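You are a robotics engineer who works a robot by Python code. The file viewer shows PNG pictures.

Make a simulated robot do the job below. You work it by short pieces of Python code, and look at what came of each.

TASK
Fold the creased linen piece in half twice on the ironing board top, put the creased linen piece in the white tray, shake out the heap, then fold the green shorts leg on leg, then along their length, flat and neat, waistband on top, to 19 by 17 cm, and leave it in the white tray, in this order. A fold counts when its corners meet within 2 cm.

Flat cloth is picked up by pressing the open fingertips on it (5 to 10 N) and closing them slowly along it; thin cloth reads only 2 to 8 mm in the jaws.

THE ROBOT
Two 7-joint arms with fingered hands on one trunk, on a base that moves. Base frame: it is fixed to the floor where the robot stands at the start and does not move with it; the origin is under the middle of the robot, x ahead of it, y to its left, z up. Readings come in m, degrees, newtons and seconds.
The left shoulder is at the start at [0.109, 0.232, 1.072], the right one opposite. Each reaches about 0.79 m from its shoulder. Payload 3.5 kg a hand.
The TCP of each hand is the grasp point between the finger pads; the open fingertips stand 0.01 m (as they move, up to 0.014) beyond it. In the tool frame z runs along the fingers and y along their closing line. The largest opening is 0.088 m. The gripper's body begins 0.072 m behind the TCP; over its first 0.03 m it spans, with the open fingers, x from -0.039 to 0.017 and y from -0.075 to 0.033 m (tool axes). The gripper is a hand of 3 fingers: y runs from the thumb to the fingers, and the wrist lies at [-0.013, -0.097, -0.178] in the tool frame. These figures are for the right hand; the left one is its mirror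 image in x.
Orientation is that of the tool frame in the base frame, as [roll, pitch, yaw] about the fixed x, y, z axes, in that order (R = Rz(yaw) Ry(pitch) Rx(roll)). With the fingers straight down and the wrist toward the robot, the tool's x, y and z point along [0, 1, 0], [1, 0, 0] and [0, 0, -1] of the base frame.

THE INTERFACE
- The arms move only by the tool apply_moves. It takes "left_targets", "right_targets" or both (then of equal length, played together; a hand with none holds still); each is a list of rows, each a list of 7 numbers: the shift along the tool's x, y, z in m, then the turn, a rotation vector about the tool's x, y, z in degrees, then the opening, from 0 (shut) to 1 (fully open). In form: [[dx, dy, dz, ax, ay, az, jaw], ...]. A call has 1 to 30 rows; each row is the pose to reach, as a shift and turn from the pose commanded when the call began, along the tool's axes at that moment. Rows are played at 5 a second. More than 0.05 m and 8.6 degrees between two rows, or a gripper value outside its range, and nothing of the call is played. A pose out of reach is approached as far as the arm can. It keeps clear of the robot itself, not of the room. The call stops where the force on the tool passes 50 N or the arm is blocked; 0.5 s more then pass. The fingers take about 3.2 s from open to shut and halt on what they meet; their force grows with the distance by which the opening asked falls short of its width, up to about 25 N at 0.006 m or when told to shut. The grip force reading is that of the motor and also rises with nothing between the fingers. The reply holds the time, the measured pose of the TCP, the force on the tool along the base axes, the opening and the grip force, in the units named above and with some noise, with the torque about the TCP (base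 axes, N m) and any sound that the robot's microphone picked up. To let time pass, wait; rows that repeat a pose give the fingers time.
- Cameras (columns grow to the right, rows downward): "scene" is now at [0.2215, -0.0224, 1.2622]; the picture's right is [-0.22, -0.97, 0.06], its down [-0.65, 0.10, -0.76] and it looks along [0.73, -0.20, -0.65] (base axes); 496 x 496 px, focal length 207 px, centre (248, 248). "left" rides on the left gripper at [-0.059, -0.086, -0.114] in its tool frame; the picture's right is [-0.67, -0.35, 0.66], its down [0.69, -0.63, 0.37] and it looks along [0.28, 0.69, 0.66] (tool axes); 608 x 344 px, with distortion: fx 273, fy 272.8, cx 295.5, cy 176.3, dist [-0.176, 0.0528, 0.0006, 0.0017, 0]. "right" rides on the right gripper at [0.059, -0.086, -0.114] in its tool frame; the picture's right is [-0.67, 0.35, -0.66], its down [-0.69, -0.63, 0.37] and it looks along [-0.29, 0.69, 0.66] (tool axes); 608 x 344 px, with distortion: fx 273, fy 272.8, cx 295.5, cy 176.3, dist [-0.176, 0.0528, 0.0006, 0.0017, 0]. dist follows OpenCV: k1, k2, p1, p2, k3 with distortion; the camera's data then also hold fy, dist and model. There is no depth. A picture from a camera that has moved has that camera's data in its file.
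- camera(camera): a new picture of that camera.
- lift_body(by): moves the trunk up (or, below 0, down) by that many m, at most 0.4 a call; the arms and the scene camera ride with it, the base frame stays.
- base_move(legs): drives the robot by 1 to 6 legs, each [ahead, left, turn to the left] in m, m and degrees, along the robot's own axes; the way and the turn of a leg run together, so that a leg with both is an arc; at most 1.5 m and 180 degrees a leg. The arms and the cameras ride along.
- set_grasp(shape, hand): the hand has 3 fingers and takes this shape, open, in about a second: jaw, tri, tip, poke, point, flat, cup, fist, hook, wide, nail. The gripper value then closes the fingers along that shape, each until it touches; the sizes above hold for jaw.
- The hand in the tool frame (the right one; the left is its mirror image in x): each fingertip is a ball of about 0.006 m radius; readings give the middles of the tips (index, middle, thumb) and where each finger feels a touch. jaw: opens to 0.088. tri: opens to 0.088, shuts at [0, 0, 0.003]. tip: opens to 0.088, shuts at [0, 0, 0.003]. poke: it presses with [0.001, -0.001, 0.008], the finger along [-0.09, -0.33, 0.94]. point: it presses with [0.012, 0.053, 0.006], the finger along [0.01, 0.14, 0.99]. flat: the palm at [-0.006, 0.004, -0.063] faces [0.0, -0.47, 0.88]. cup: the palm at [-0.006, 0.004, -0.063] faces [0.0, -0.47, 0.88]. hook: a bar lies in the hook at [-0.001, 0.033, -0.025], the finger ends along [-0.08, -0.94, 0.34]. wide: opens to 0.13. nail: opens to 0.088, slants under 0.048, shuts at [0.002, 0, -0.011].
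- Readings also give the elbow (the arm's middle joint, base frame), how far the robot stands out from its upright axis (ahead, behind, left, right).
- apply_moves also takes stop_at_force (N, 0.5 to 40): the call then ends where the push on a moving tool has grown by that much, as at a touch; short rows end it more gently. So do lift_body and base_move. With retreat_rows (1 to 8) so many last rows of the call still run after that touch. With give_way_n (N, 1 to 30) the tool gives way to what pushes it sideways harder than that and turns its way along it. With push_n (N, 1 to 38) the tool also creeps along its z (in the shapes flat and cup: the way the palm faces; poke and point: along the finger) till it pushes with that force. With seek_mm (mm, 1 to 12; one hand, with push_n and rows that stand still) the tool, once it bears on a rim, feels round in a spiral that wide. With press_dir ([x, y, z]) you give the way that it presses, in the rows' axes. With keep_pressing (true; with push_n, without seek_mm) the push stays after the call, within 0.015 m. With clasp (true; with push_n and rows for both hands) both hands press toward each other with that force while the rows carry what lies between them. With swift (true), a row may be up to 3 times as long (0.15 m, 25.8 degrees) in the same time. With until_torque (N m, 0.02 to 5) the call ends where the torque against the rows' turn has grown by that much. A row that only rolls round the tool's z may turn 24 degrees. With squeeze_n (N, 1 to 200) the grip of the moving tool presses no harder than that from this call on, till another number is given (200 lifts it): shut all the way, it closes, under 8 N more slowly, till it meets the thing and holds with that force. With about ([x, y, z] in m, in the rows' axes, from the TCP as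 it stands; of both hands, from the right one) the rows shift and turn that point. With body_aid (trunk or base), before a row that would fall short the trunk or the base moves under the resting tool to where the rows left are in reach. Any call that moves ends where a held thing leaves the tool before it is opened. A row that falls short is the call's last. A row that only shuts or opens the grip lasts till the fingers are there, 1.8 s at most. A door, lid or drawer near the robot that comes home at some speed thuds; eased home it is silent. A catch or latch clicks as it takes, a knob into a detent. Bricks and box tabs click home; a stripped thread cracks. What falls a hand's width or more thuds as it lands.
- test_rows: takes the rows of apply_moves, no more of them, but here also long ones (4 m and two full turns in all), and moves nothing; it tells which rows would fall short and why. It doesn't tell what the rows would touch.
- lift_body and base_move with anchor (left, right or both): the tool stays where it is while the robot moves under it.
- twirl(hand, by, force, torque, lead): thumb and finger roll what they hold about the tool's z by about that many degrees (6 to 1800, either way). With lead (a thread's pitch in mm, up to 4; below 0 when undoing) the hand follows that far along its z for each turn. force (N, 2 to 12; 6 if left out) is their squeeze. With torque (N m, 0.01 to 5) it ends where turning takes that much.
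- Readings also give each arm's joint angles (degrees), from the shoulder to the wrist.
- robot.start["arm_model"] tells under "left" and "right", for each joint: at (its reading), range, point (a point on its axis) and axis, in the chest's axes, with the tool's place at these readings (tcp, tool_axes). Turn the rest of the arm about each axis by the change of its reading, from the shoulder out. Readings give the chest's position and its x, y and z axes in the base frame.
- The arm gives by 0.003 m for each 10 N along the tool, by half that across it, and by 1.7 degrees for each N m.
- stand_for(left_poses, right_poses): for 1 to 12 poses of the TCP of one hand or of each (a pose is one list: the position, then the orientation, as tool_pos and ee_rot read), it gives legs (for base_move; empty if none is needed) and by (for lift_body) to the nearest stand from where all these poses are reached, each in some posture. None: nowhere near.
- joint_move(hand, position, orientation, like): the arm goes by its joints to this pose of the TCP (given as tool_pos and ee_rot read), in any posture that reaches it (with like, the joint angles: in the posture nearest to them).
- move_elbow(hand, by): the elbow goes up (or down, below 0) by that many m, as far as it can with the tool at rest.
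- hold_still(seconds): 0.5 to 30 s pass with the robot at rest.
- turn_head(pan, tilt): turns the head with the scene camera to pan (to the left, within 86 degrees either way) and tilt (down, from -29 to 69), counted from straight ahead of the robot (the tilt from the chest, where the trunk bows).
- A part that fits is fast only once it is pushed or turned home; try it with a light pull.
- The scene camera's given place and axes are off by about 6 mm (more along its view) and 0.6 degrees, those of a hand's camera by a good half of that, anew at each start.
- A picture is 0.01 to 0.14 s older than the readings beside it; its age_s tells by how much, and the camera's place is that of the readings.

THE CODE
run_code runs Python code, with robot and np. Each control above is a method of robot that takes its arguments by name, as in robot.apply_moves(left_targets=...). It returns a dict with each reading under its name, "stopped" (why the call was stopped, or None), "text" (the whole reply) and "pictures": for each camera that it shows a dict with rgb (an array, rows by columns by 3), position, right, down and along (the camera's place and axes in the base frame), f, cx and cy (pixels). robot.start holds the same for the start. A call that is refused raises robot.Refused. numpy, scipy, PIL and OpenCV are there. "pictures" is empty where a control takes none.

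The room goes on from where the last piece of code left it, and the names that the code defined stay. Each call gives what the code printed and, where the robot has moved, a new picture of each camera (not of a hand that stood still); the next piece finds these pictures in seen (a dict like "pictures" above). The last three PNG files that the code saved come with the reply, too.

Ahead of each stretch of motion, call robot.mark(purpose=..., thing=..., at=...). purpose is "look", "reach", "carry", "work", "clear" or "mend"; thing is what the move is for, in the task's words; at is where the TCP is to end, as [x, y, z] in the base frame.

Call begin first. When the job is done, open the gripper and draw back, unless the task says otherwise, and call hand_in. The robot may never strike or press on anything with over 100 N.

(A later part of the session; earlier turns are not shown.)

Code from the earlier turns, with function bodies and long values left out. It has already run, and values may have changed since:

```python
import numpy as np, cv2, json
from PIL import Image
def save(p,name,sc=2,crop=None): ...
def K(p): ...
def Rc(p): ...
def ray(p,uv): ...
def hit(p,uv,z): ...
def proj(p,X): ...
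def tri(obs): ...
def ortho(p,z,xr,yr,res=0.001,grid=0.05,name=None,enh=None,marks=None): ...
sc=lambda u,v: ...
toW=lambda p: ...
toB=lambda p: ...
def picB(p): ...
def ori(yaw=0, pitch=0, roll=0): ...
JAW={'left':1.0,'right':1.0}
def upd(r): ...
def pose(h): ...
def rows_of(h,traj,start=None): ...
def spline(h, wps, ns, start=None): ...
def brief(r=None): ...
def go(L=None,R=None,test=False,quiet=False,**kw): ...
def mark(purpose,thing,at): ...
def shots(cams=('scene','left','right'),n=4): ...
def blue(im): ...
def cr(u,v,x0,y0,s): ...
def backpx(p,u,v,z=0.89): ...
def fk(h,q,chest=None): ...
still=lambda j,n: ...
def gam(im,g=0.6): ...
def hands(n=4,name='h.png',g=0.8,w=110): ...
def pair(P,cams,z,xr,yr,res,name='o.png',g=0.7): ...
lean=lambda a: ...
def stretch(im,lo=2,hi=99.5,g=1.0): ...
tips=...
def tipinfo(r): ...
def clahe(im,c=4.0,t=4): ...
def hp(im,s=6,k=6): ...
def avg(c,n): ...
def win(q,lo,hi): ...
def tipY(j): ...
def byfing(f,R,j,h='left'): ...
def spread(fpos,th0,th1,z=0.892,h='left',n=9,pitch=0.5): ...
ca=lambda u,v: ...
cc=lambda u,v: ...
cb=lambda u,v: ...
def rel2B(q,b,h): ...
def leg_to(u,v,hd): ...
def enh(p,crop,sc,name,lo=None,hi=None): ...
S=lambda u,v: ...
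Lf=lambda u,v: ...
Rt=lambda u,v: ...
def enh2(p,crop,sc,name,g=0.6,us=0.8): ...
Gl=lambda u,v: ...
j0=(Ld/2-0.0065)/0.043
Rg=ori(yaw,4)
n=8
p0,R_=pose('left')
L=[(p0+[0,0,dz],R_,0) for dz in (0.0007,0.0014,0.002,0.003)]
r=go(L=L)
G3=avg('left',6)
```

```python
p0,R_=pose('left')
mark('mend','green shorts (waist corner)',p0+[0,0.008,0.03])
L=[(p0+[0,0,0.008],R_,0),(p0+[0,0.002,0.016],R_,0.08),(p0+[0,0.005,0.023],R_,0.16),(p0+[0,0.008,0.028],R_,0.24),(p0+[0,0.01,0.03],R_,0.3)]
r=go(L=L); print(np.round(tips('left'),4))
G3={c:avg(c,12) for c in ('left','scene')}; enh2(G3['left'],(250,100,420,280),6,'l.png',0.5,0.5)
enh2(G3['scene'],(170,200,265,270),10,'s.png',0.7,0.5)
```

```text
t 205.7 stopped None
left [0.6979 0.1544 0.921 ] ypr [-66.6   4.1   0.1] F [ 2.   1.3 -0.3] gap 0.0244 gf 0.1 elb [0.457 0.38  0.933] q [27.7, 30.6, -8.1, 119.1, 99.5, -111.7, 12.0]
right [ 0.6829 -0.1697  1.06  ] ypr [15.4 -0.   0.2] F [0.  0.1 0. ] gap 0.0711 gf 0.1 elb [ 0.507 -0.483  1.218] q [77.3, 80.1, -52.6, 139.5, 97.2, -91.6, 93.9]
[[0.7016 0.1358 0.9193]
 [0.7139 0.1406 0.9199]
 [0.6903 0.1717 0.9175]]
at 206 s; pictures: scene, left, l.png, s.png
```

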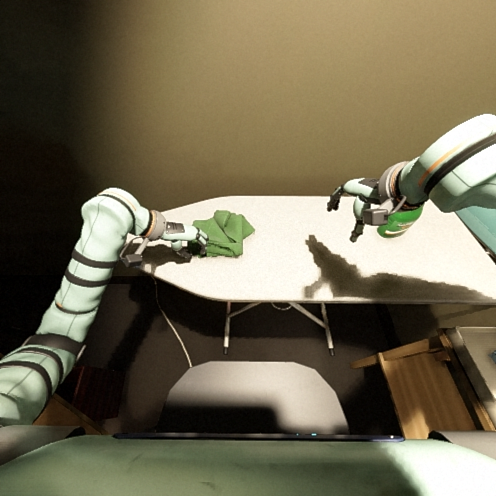

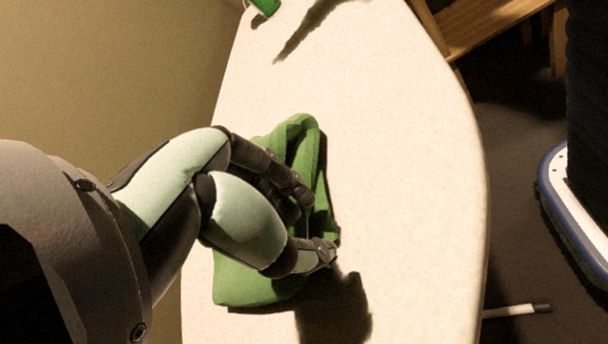

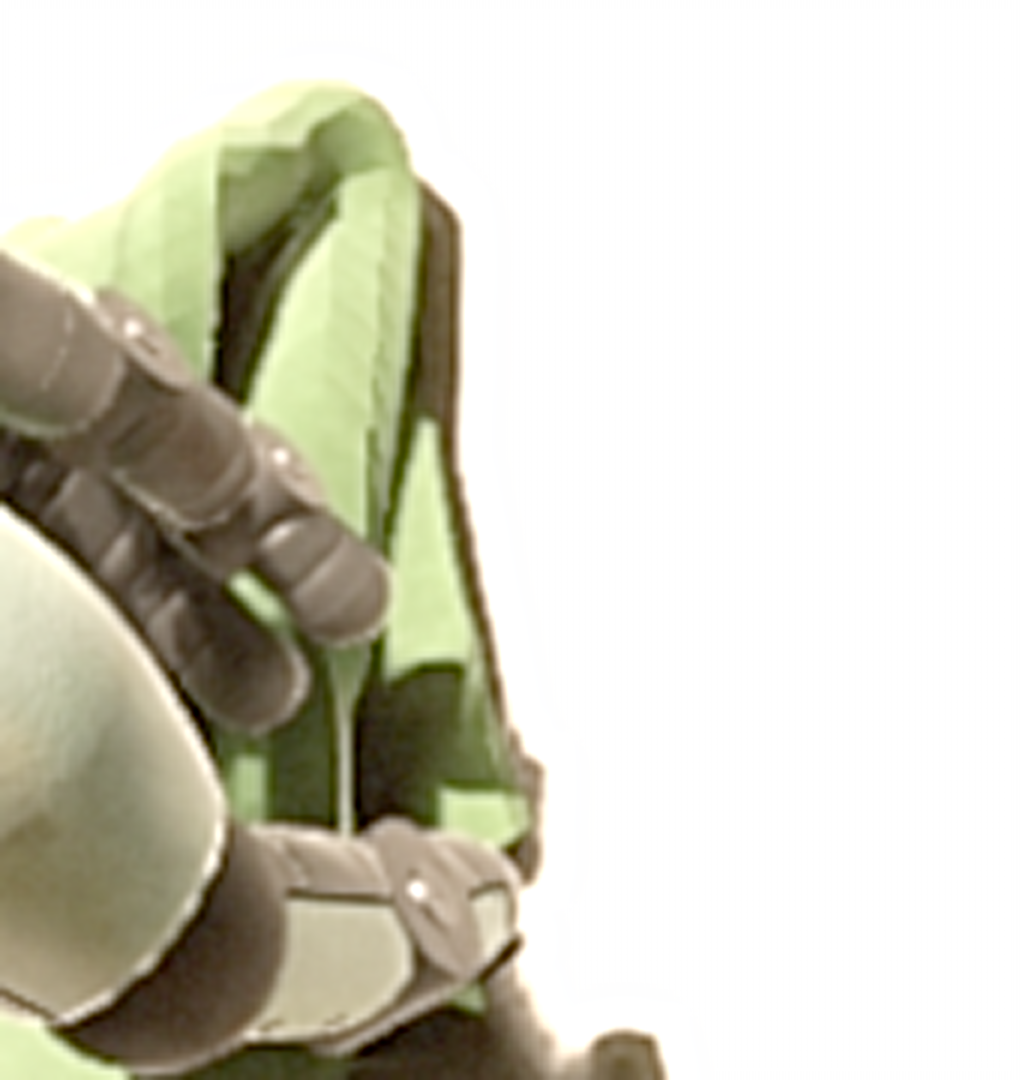

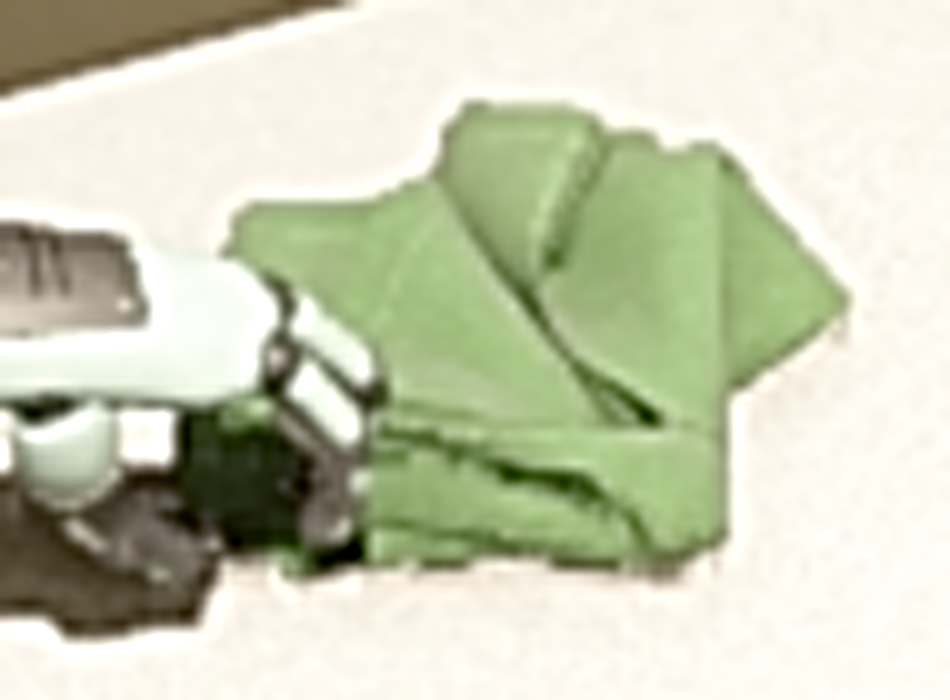

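```python
mark('reach','green shorts (free corner of the heap)',[0.79,-0.02,0.95])
R=spline('right',[([0.785,-0.03,0.955],ori(70,0),0.5)],[9])
L=spline('left',[([0.68,0.22,0.99],ori(-60,0),0.7),([0.66,0.27,1.03],ori(-55,0),0.8)],[5,4])
r=go(L=L,R=R,test=True)
r=go(L=L,R=R)
G4={c:avg(c,16) for c in ('left','right','scene')}
save(gam(G4['right']['rgb'],0.8),'r.png',2)
c=proj(G4['right'],[[0.80,0.05,0.9]])[0]; print(c)
```

```text
every row is in reach
left fingertips at the last pose, as now bent (base frame): [[0.589, 0.4, 1.027], [0.598, 0.411, 1.027], [0.563, 0.429, 1.028]]
right fingertips at the last pose, as now bent (base frame): [[0.77, 0.197, 0.951], [0.784, 0.195, 0.951], [0.765, 0.114, 0.952]]
t 208.6 stopped None
left [0.6589 0.2703 1.0295] ypr [-54.8   0.3   0.1] F [ 0.8 -0.2  0.4] gap 0.0702 gf 0.0 elb [0.43  0.49  1.029] q [26.0, 57.7, 8.8, 127.7, 124.3, -114.1, 29.3]
right [ 0.7848 -0.0286  0.9545] ypr [69.9 -0.1  0.1] F [-0.2 -1.6  0.6] gap 0.0441 gf 0.0 elb [ 0.603 -0.363  1.1  ] q [69.9, 43.7, -54.6, 95.9, 100.9, -72.7, 11.6]
[270.52684856 163.82917648]
at 209 s; pictures: scene, right, left, r.png
```

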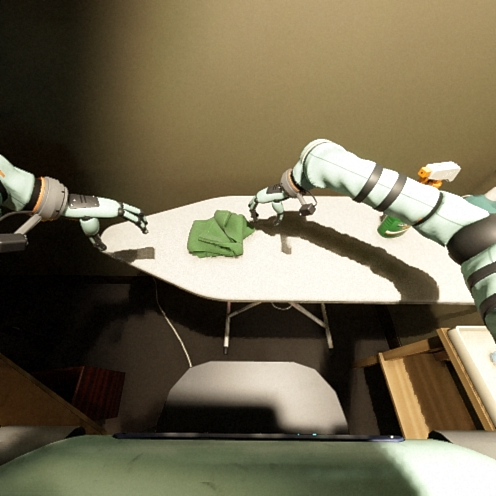

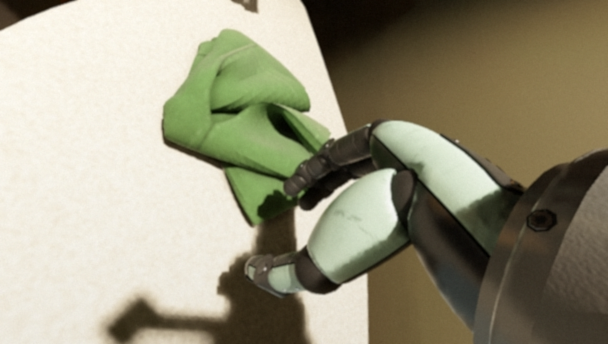

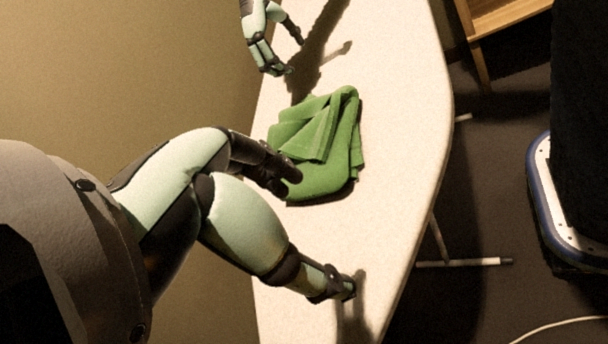

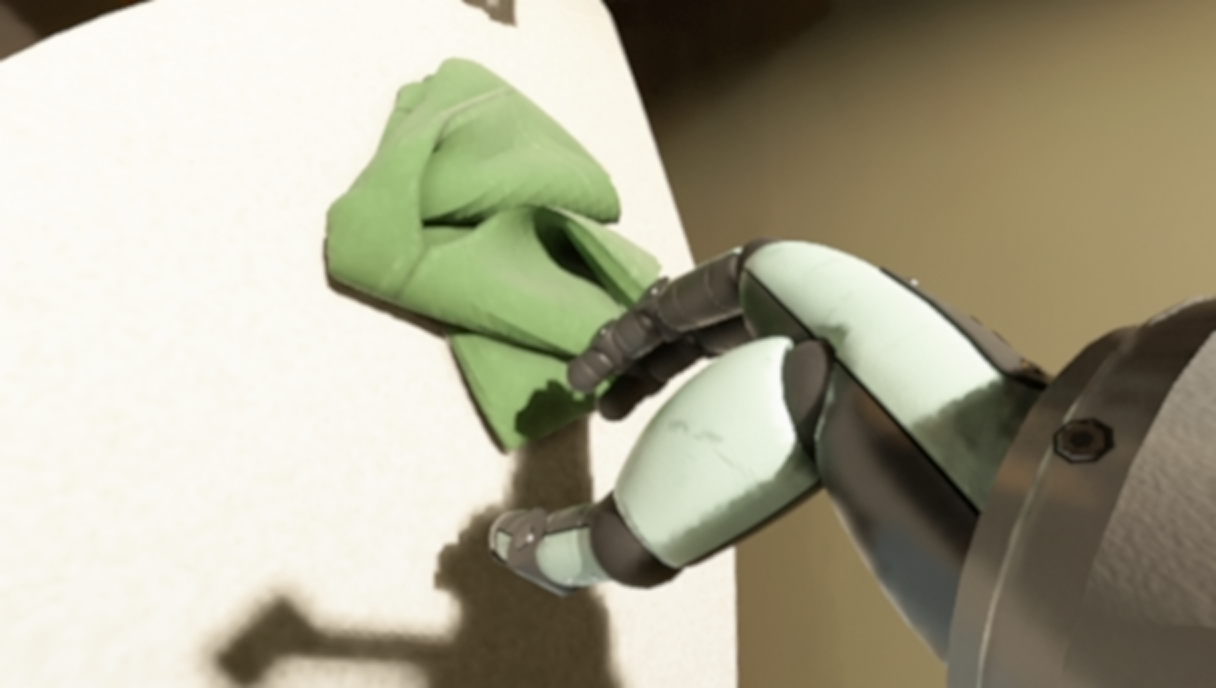

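```python
G4['right']=avg('right',30)
def enh3(p,crop,sc,name,lo,hi,us=1.0,ch=None):
    im=p['f32'][crop[1]:crop[3],crop[0]:crop[2]]
    o=np.clip((im-lo)/(hi-lo),0,1)*255
    if ch is not None: o=o[...,ch]
    o=cv2.resize(o,None,fx=sc,fy=sc,interpolation=cv2.INTER_CUBIC)
    b=cv2.GaussianBlur(o,(0,0),sc*2.); o=np.clip(o+us*(o-b),0,255).astype(np.uint8)
    Image.fromarray(o).save(name)
print(G4['right']['f32'][190,245])
enh3(G4['right'],(155,20,340,235),5,'r.png',70,190,1.5,1)
ortho(G4['right'],0.883,(0.74,0.88),(-0.05,0.08),res=0.00015,grid=0.01,name='o.png')
Gr=lambda u,v:(G4['right'],(u/2-0.25,v/2-0.25))
print(tri([Gr(507,450),(G4['scene'],(255,230))]))
```

```text
[141.43333 177.3     101.1    ]
(array([ 0.7929, -0.0115,  0.9035]), [array([ 0.4, -0.1]), array([0. , 0.1])])
at 209 s; pictures: r.png, o.png
```

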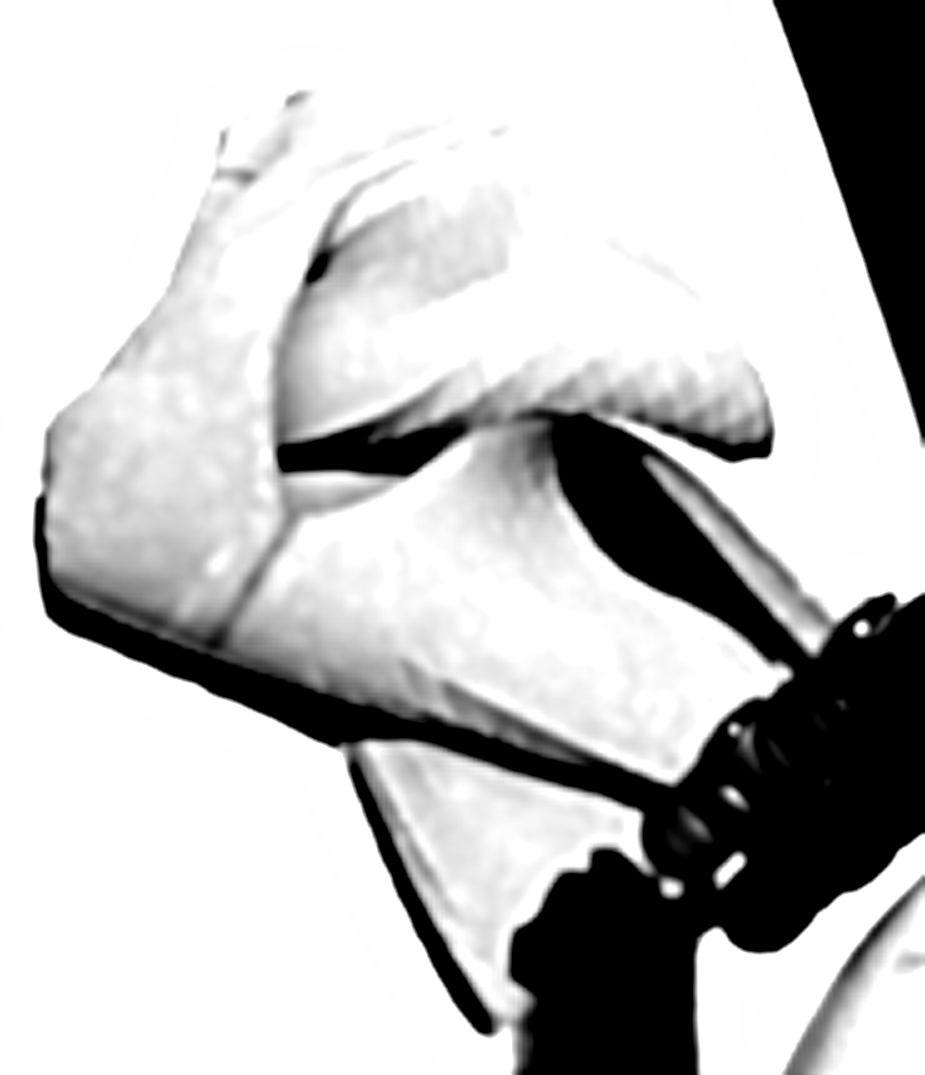

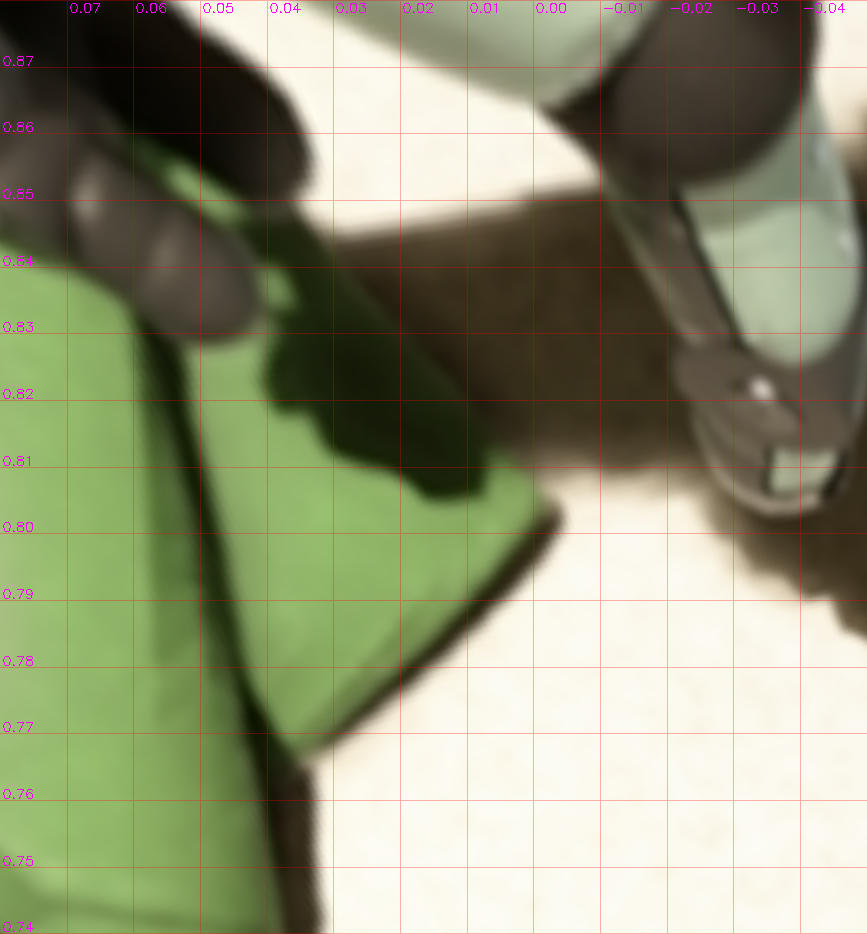

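```python
T=np.array([0.800,-0.016]); F=np.array([0.803,0.030]); d=F-T; Ld=np.linalg.norm(d); yaw=np.degrees(np.arctan2(d[1],d[0])); j0=(Ld/2-0.0065)/0.043
print(yaw,j0)
Rg=ori(yaw,3); c=np.r_[(T+F)/2,0.8925]+Rg@np.array([0.001,0,0])
mark('reach','green shorts (free corner of the heap)',c)
R=spline('right',[(c+[-0.003,-0.012,0.025],ori(yaw-4,2.5),j0),(c+[0,-0.002,0.007],Rg,j0),(c,Rg,j0)],[3,2,2])
r=go(R=R,quiet=True)
r=upd(robot.apply_moves(right_targets=still(j0,4),push_n=7)); brief(r); tipinfo(r); print(np.round(tips('right'),4))
G5=avg('right',8); enh2(G5,(190,120,370,300),6,'r.png',0.6,0.5)
```

```text
86.26860300083955 0.3848572358891214
t 211.7 stopped None
left [0.6587 0.2702 1.03  ] ypr [-54.8   0.3   0.2] F [ 0.5 -1.2 -1.5] gap 0.0702 gf 0.1 elb [0.43  0.49  1.029] q [26.1, 57.7, 8.7, 127.7, 124.3, -114.2, 29.2]
right [0.801  0.0068 0.8913] ypr [86.2  3.1 -0.3] F [ 0.4 -1.5  6.3] gap 0.033 gf 0.0 elb [ 0.607 -0.311  1.056] q [65.9, 31.2, -52.8, 77.3, 108.1, -72.4, -19.3]
{'left_mean force': [0.79, -0.95, -1.48], 'left_fingertips': [[-0.0046, 0.0412, 0.004], [0.0098, 0.041, 0.0043], [0.0006, -0.0423, 0.0034]], 'right_mean force': [0.72, -1.6, 3.75], 'right_fingertips': [[0.0049, 0.022, 0.0036], [-0.0091, 0.0229, 0.0028], [-0.0002, -0.0234, 0.0025]]}
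[[ 0.7976  0.0292  0.8889]
 [ 0.8116  0.0292  0.8898]
 [ 0.7997 -0.0164  0.8875]]
at 212 s; pictures: scene, right, r.png
```

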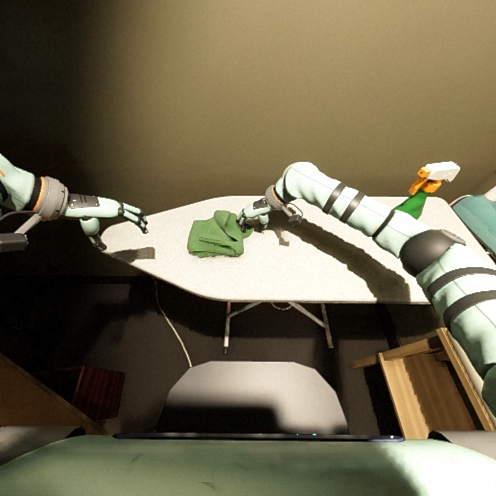

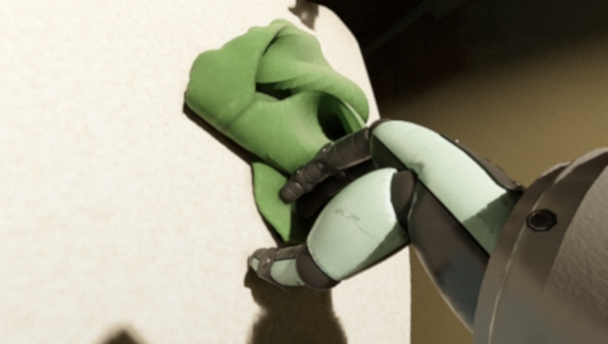

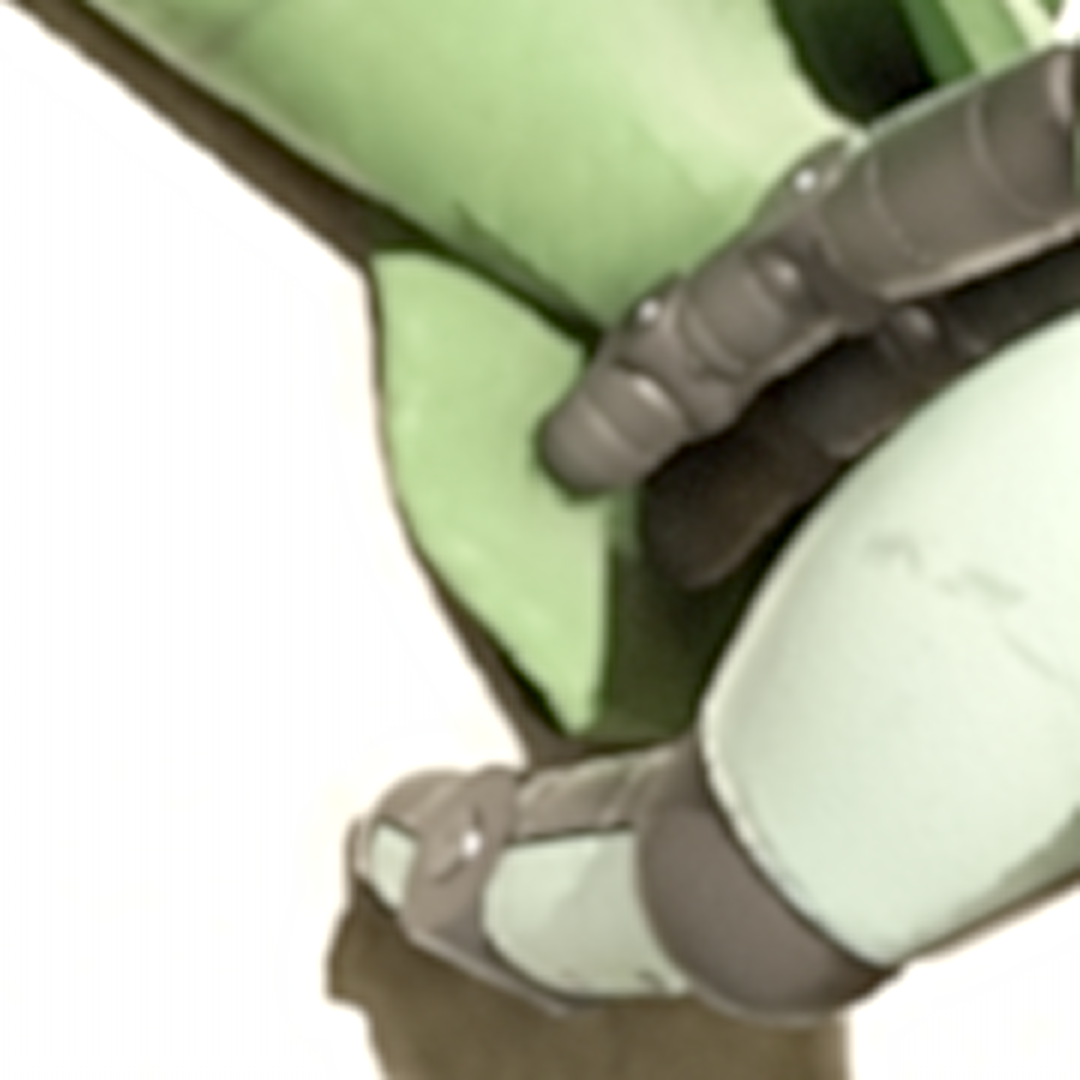

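```python
n=8
rows=[[0,0.0008*i,0,0,0,0,j0*(1-i/n)] for i in range(1,n+1)]; rows+= [rows[-1]]*2
r=upd(robot.apply_moves(right_targets=rows,push_n=5,squeeze_n=15)); JAW['right']=0; brief(r); tipinfo(r); print(np.round(tips('right'),4))
G5=avg('right',8); enh2(G5,(190,120,370,300),6,'r.png',0.6,0.5)
```

```text
t 214.6 stopped None
left [0.6588 0.2704 1.03  ] ypr [-54.8   0.3   0.2] F [ 0.3 -0.7 -1.5] gap 0.0702 gf 0.1 elb [0.43  0.49  1.029] q [26.1, 57.7, 8.8, 127.7, 124.3, -114.2, 29.3]
right [0.8009 0.0128 0.8909] ypr [86.3  2.9 -0.3] F [ 0.  -0.7  5.4] gap 0.0089 gf 14.9 elb [ 0.608 -0.305  1.057] q [66.4, 30.4, -53.2, 76.8, 107.7, -72.3, -19.0]
{'left_mean force': [0.52, -0.59, -1.48], 'left_fingertips': [[-0.0046, 0.0412, 0.004], [0.0098, 0.041, 0.0043], [0.0006, -0.0423, 0.0034]], 'right_mean force': [0.1, -0.96, 5.09], 'right_fingertips': [[0.0049, 0.0069, 0.0025], [-0.0083, 0.0091, 0.0017], [0.0011, -0.0035, 0.0002]]}
[[0.7965 0.0201 0.8887]
 [0.8098 0.0214 0.8897]
 [0.7996 0.0094 0.8905]]
at 215 s; pictures: scene, right, r.png
```

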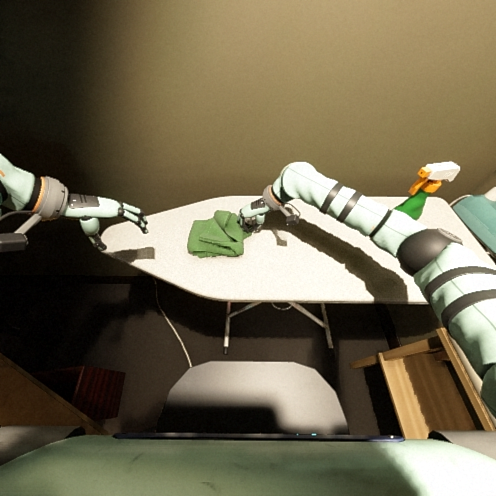

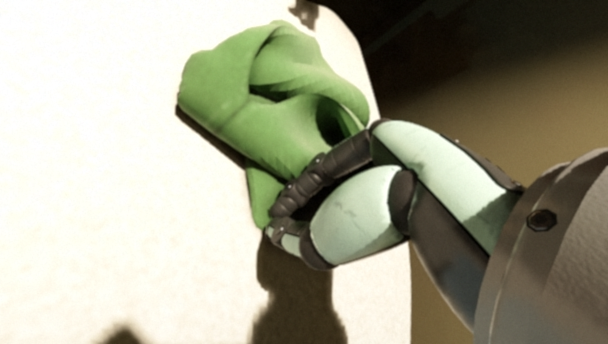

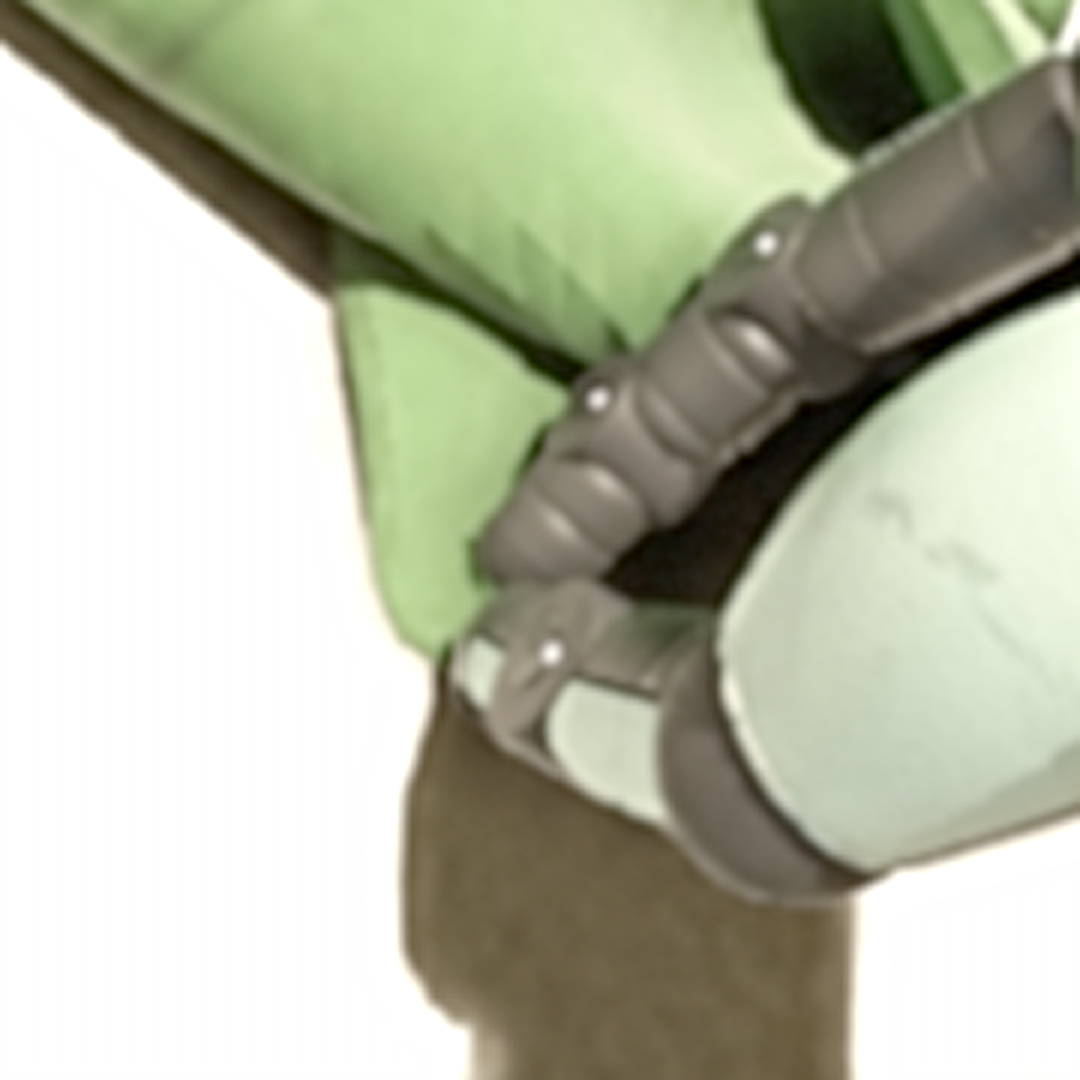

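```python
p0,R_=pose('right')
R=spline('right',[(p0+[0,0.002,0.03],R_,0),([0.785,0.04,1.05],ori(75,8),0),([0.74,0.02,1.24],ori(55,22),0),([0.72,0.0,1.38],ori(45,35),0)],[3,5,6,5])
r=go(R=R,test=True)
```

```text
every row is in reach
right fingertips at the last pose, as now bent (base frame): [[0.701, 0.176, 1.38], [0.714, 0.17, 1.381], [0.699, 0.166, 1.375]]
at 215 s; pictures: scene
```

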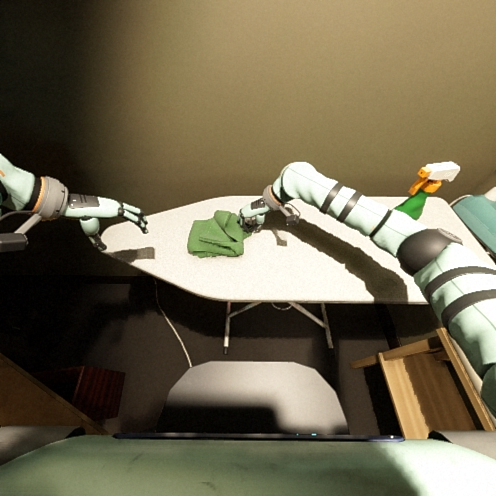

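```python
mark('work','green shorts (lift the heap by a corner)',[0.72,0,1.38])
r=go(R=R); tipinfo(r)
r=upd(robot.turn_head(pan=0,tilt=32))
G6={c:avg(c,8) for c in ('left','right','scene')}
save(gam(G6['scene']['rgb'],0.7),'s.png',2)
save(gam(G6['left']['rgb'],0.7),'l.png',2)
save(gam(G6['right']['rgb'],0.7),'r.png',2)
```

```text
t 219.6 stopped None
left [0.6591 0.2703 1.0299] ypr [-54.8   0.3   0.1] F [ 0.5 -0.6 -1.5] gap 0.0702 gf 0.1 elb [0.43  0.49  1.029] q [26.1, 57.7, 8.7, 127.7, 124.3, -114.2, 29.3]
right [ 7.2120e-01 -1.0000e-04  1.3771e+00] ypr [44.9 35.1  0.2] F [ 2.  -0.3 -3.4] gap 0.0042 gf 15.4 elb [ 0.577 -0.376  1.309] q [108.7, 58.8, -41.1, 108.1, 100.7, -76.9, 64.3]
{'left_fingertips': [[-0.0046, 0.0412, 0.004], [0.0098, 0.041, 0.0043], [0.0006, -0.0423, 0.0034]], 'right_fingertips': [[0.0063, 0.0039, 0.002], [-0.01, 0.009, 0.0032], [-0.0003, 0.0002, -0.0008]]}
at 229 s; pictures: scene, right, s.png, l.png, r.png
```

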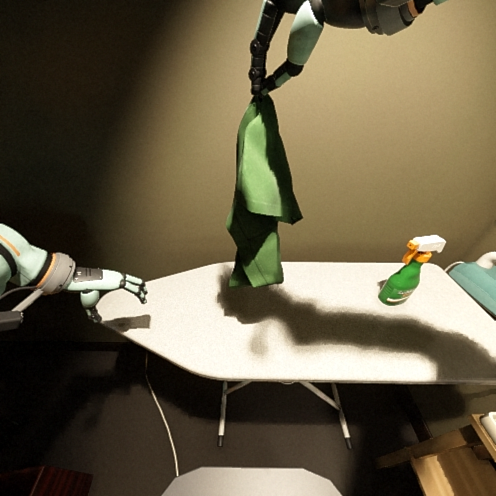

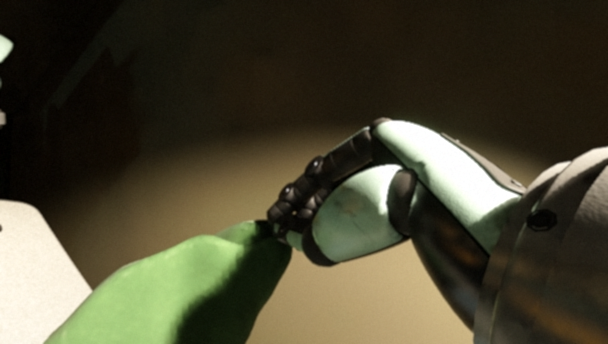

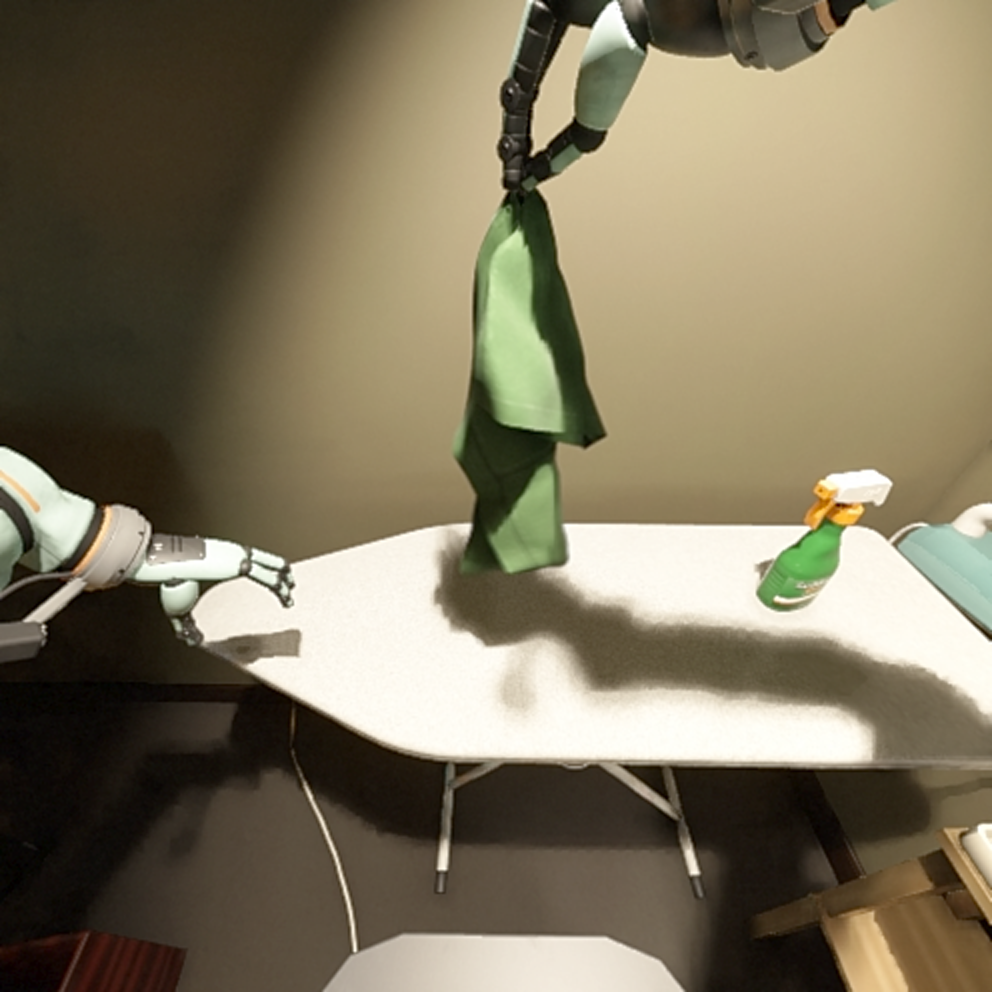

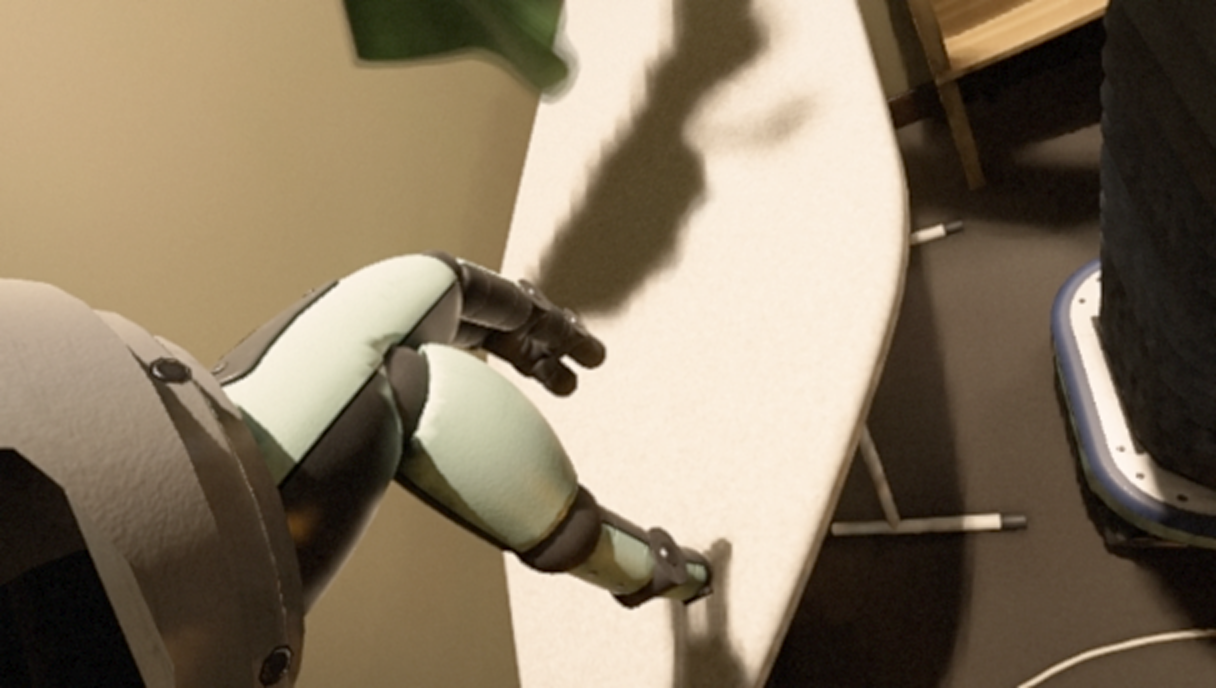

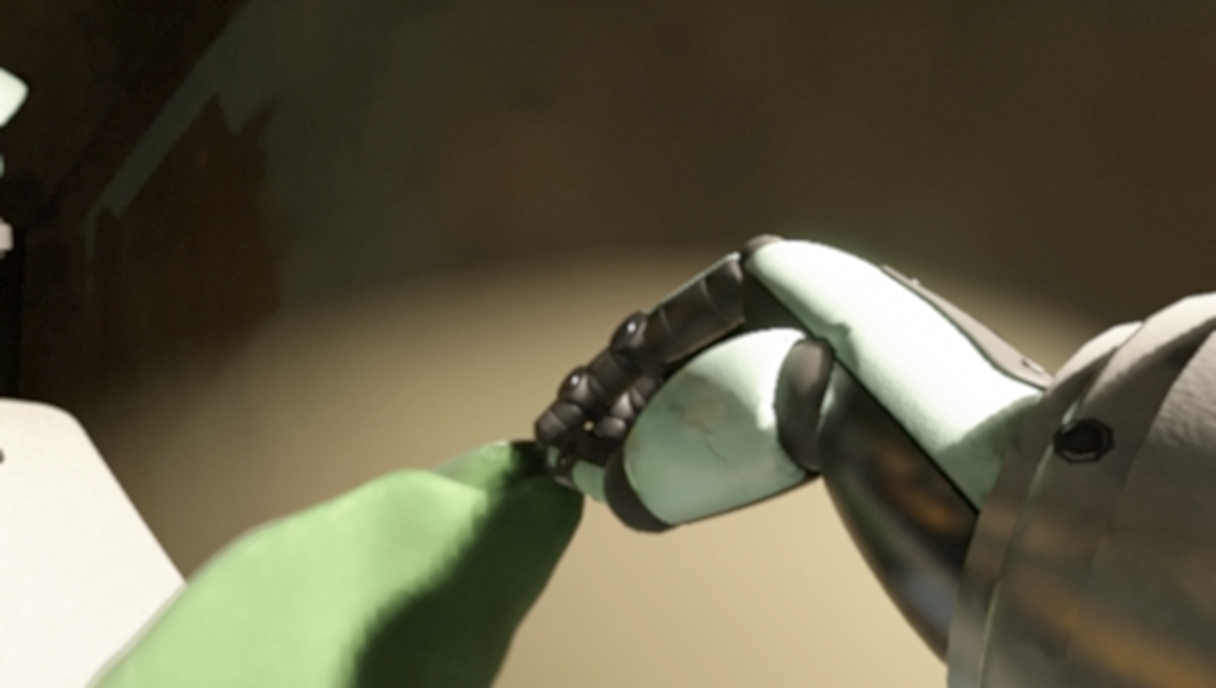

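```python
G6={c:avg(c,6) for c in ('left','scene')}
enh2(G6['scene'],(205,80,325,300),5,'s.png',0.55,0.8)
enh2(G6['left'],(150,0,310,70),7,'l.png',0.5,0.8)
print(G6['scene']['position'],G6['left']['position'])
```

```text
[0.42215646 0.00467881 1.3837    ] [0.56084921 0.30736487 1.1431    ]
at 232 s; pictures: s.png, l.png
```

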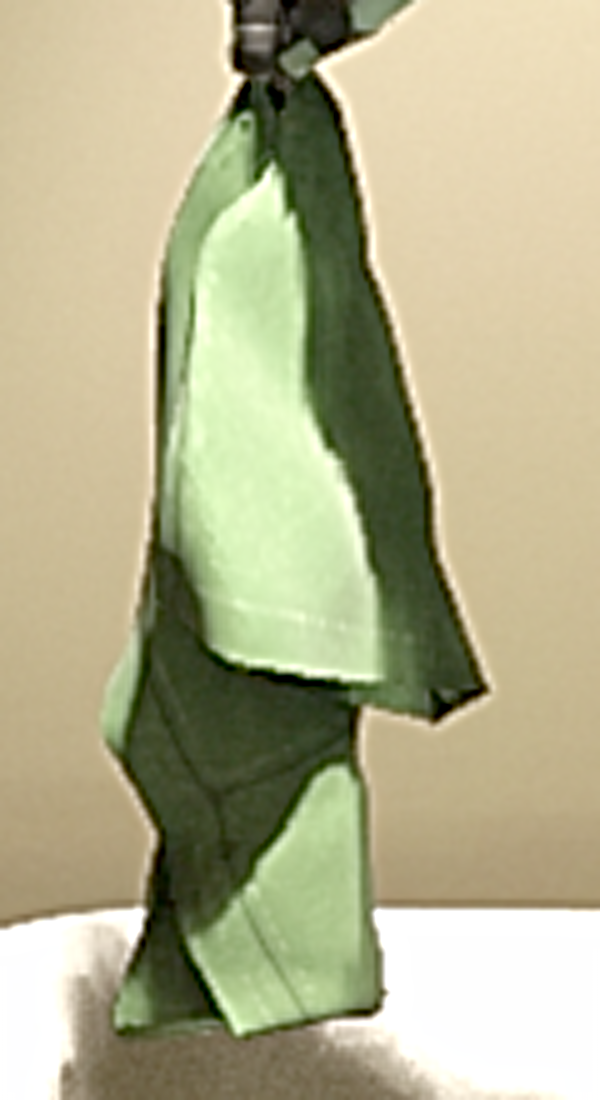

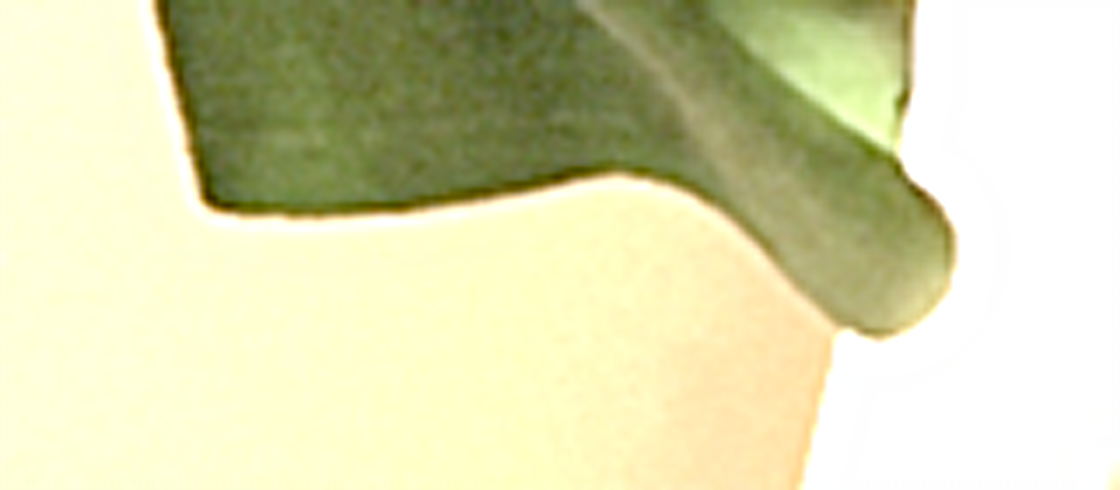

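```python
def campose(h,p,R):
    s=-1 if h=='left' else 1
    ref=G6['left'] if h=='left' else G4['right']
    q={k:ref[k] for k in ('f','fy','cx','cy','dist','model') if k in ref}
    if h=='left': pos=[-0.059,-0.086,-0.114]; rt=[-0.67,-0.35,0.66]; dn=[0.69,-0.63,0.37]; al=[0.28,0.69,0.66]
    else: pos=[0.059,-0.086,-0.114]; rt=[-0.67,0.35,-0.66]; dn=[-0.69,-0.63,0.37]; al=[-0.29,0.69,0.66]
    q['position']=np.array(p)+R@np.array(pos); q['right']=R@np.array(rt); q['down']=R@np.array(dn); q['along']=R@np.array(al); return q
Sx=lambda u,v:cr(u,v,205,80,5)
def onplane(p,uv,u0):
    d=ray(p,uv); o=np.array(p['position']); return o+d*(u0-o[0])/d[0]
for nm,uv in (('top',(270,80)),('hem1 L',(215,655)),('hem1 R',(485,690)),('crotch',(220,795)),('left bump',(105,725)),('bot L',(115,1030)),('bot R',(382,1005))):
    print(nm,onplane(G6['scene'],Sx(*uv),0.72).round(3))
pts=[[0.72,0,1.37],[0.72,0.03,1.2],[0.76,0.04,1.1],[0.72,0.04,1.0]]
for p,y,pt in (([0.70,0.22,1.15],-80,40),([0.76,0.22,1.12],-85,45),([0.76,0.20,1.10],-85,55),([0.78,0.22,1.10],-75,55),([0.8,0.2,1.12],-80,50)):
    q=campose('left',p,ori(y,pt)); print(p,y,pt,q['position'].round(3),proj(q,pts).round(0).tolist())
```

```text
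top [ 0.72  -0.004  1.371]
hem1 L [0.72  0.009 1.221]
hem1 R [ 0.72  -0.08   1.209]
crotch [0.72  0.007 1.165]
left bump [0.72  0.046 1.194]
bot L [0.72  0.052 1.038]
bot R [ 0.72  -0.062  1.056]
[0.7, 0.22, 1.15] -80 40 [0.618 0.347 1.182] [[215.0, 36.0], [301.0, 125.0], [336.0, 205.0], [414.0, 239.0]]
[0.76, 0.22, 1.12] -85 45 [0.689 0.356 1.14 ] [[233.0, 11.0], [318.0, 91.0], [354.0, 175.0], [438.0, 213.0]]
[0.76, 0.2, 1.1] -85 55 [0.689 0.337 1.095] [[247.0, 26.0], [322.0, 97.0], [357.0, 185.0], [451.0, 229.0]]
[0.78, 0.22, 1.1] -75 55 [0.686 0.343 1.095] [[274.0, -5.0], [354.0, 64.0], [392.0, 152.0], [489.0, 196.0]]
[0.8, 0.2, 1.12] -80 50 [0.717 0.33  1.127] [[264.0, -17.0], [357.0, 61.0], [398.0, 155.0], [497.0, 200.0]]
at 232 s; pictures: none, as the robot has not moved
```

```python
mark('reach','green shorts (waistband)',[0.76,0.21,1.11])
L=spline('left',[([0.76,0.21,1.11],ori(-82,48),0.8)],[9])
r=go(L=L,test=True)
r=go(L=L)
G7={c:avg(c,6) for c in ('left','scene')}
save(gam(G7['left']['rgb'],0.55),'l.png',2)
enh2(G7['scene'],(205,80,325,300),5,'s.png',0.55,0.8)
```

```text
every row is in reach
left fingertips at the last pose, as now bent (base frame): [[0.696, 0.351, 1.138], [0.71, 0.356, 1.138], [0.681, 0.406, 1.077]]
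t 234.0 stopped None
left [0.7602 0.2088 1.1099] ypr [-82.1  48.1  -0.1] F [-1.1  1.  -2. ] gap 0.0703 gf 0.1 elb [0.522 0.374 0.978] q [42.1, 29.9, 17.9, 93.4, 143.3, -111.8, -9.0]
right [ 7.2140e-01 -6.0000e-04  1.3772e+00] ypr [45.  35.1  0.2] F [ 2.1 -0.4 -3.6] gap 0.0036 gf 15.6 elb [ 0.577 -0.376  1.309] q [108.7, 58.9, -41.1, 108.3, 100.7, -77.0, 64.5]
at 235 s; pictures: scene, left, l.png, s.png
```

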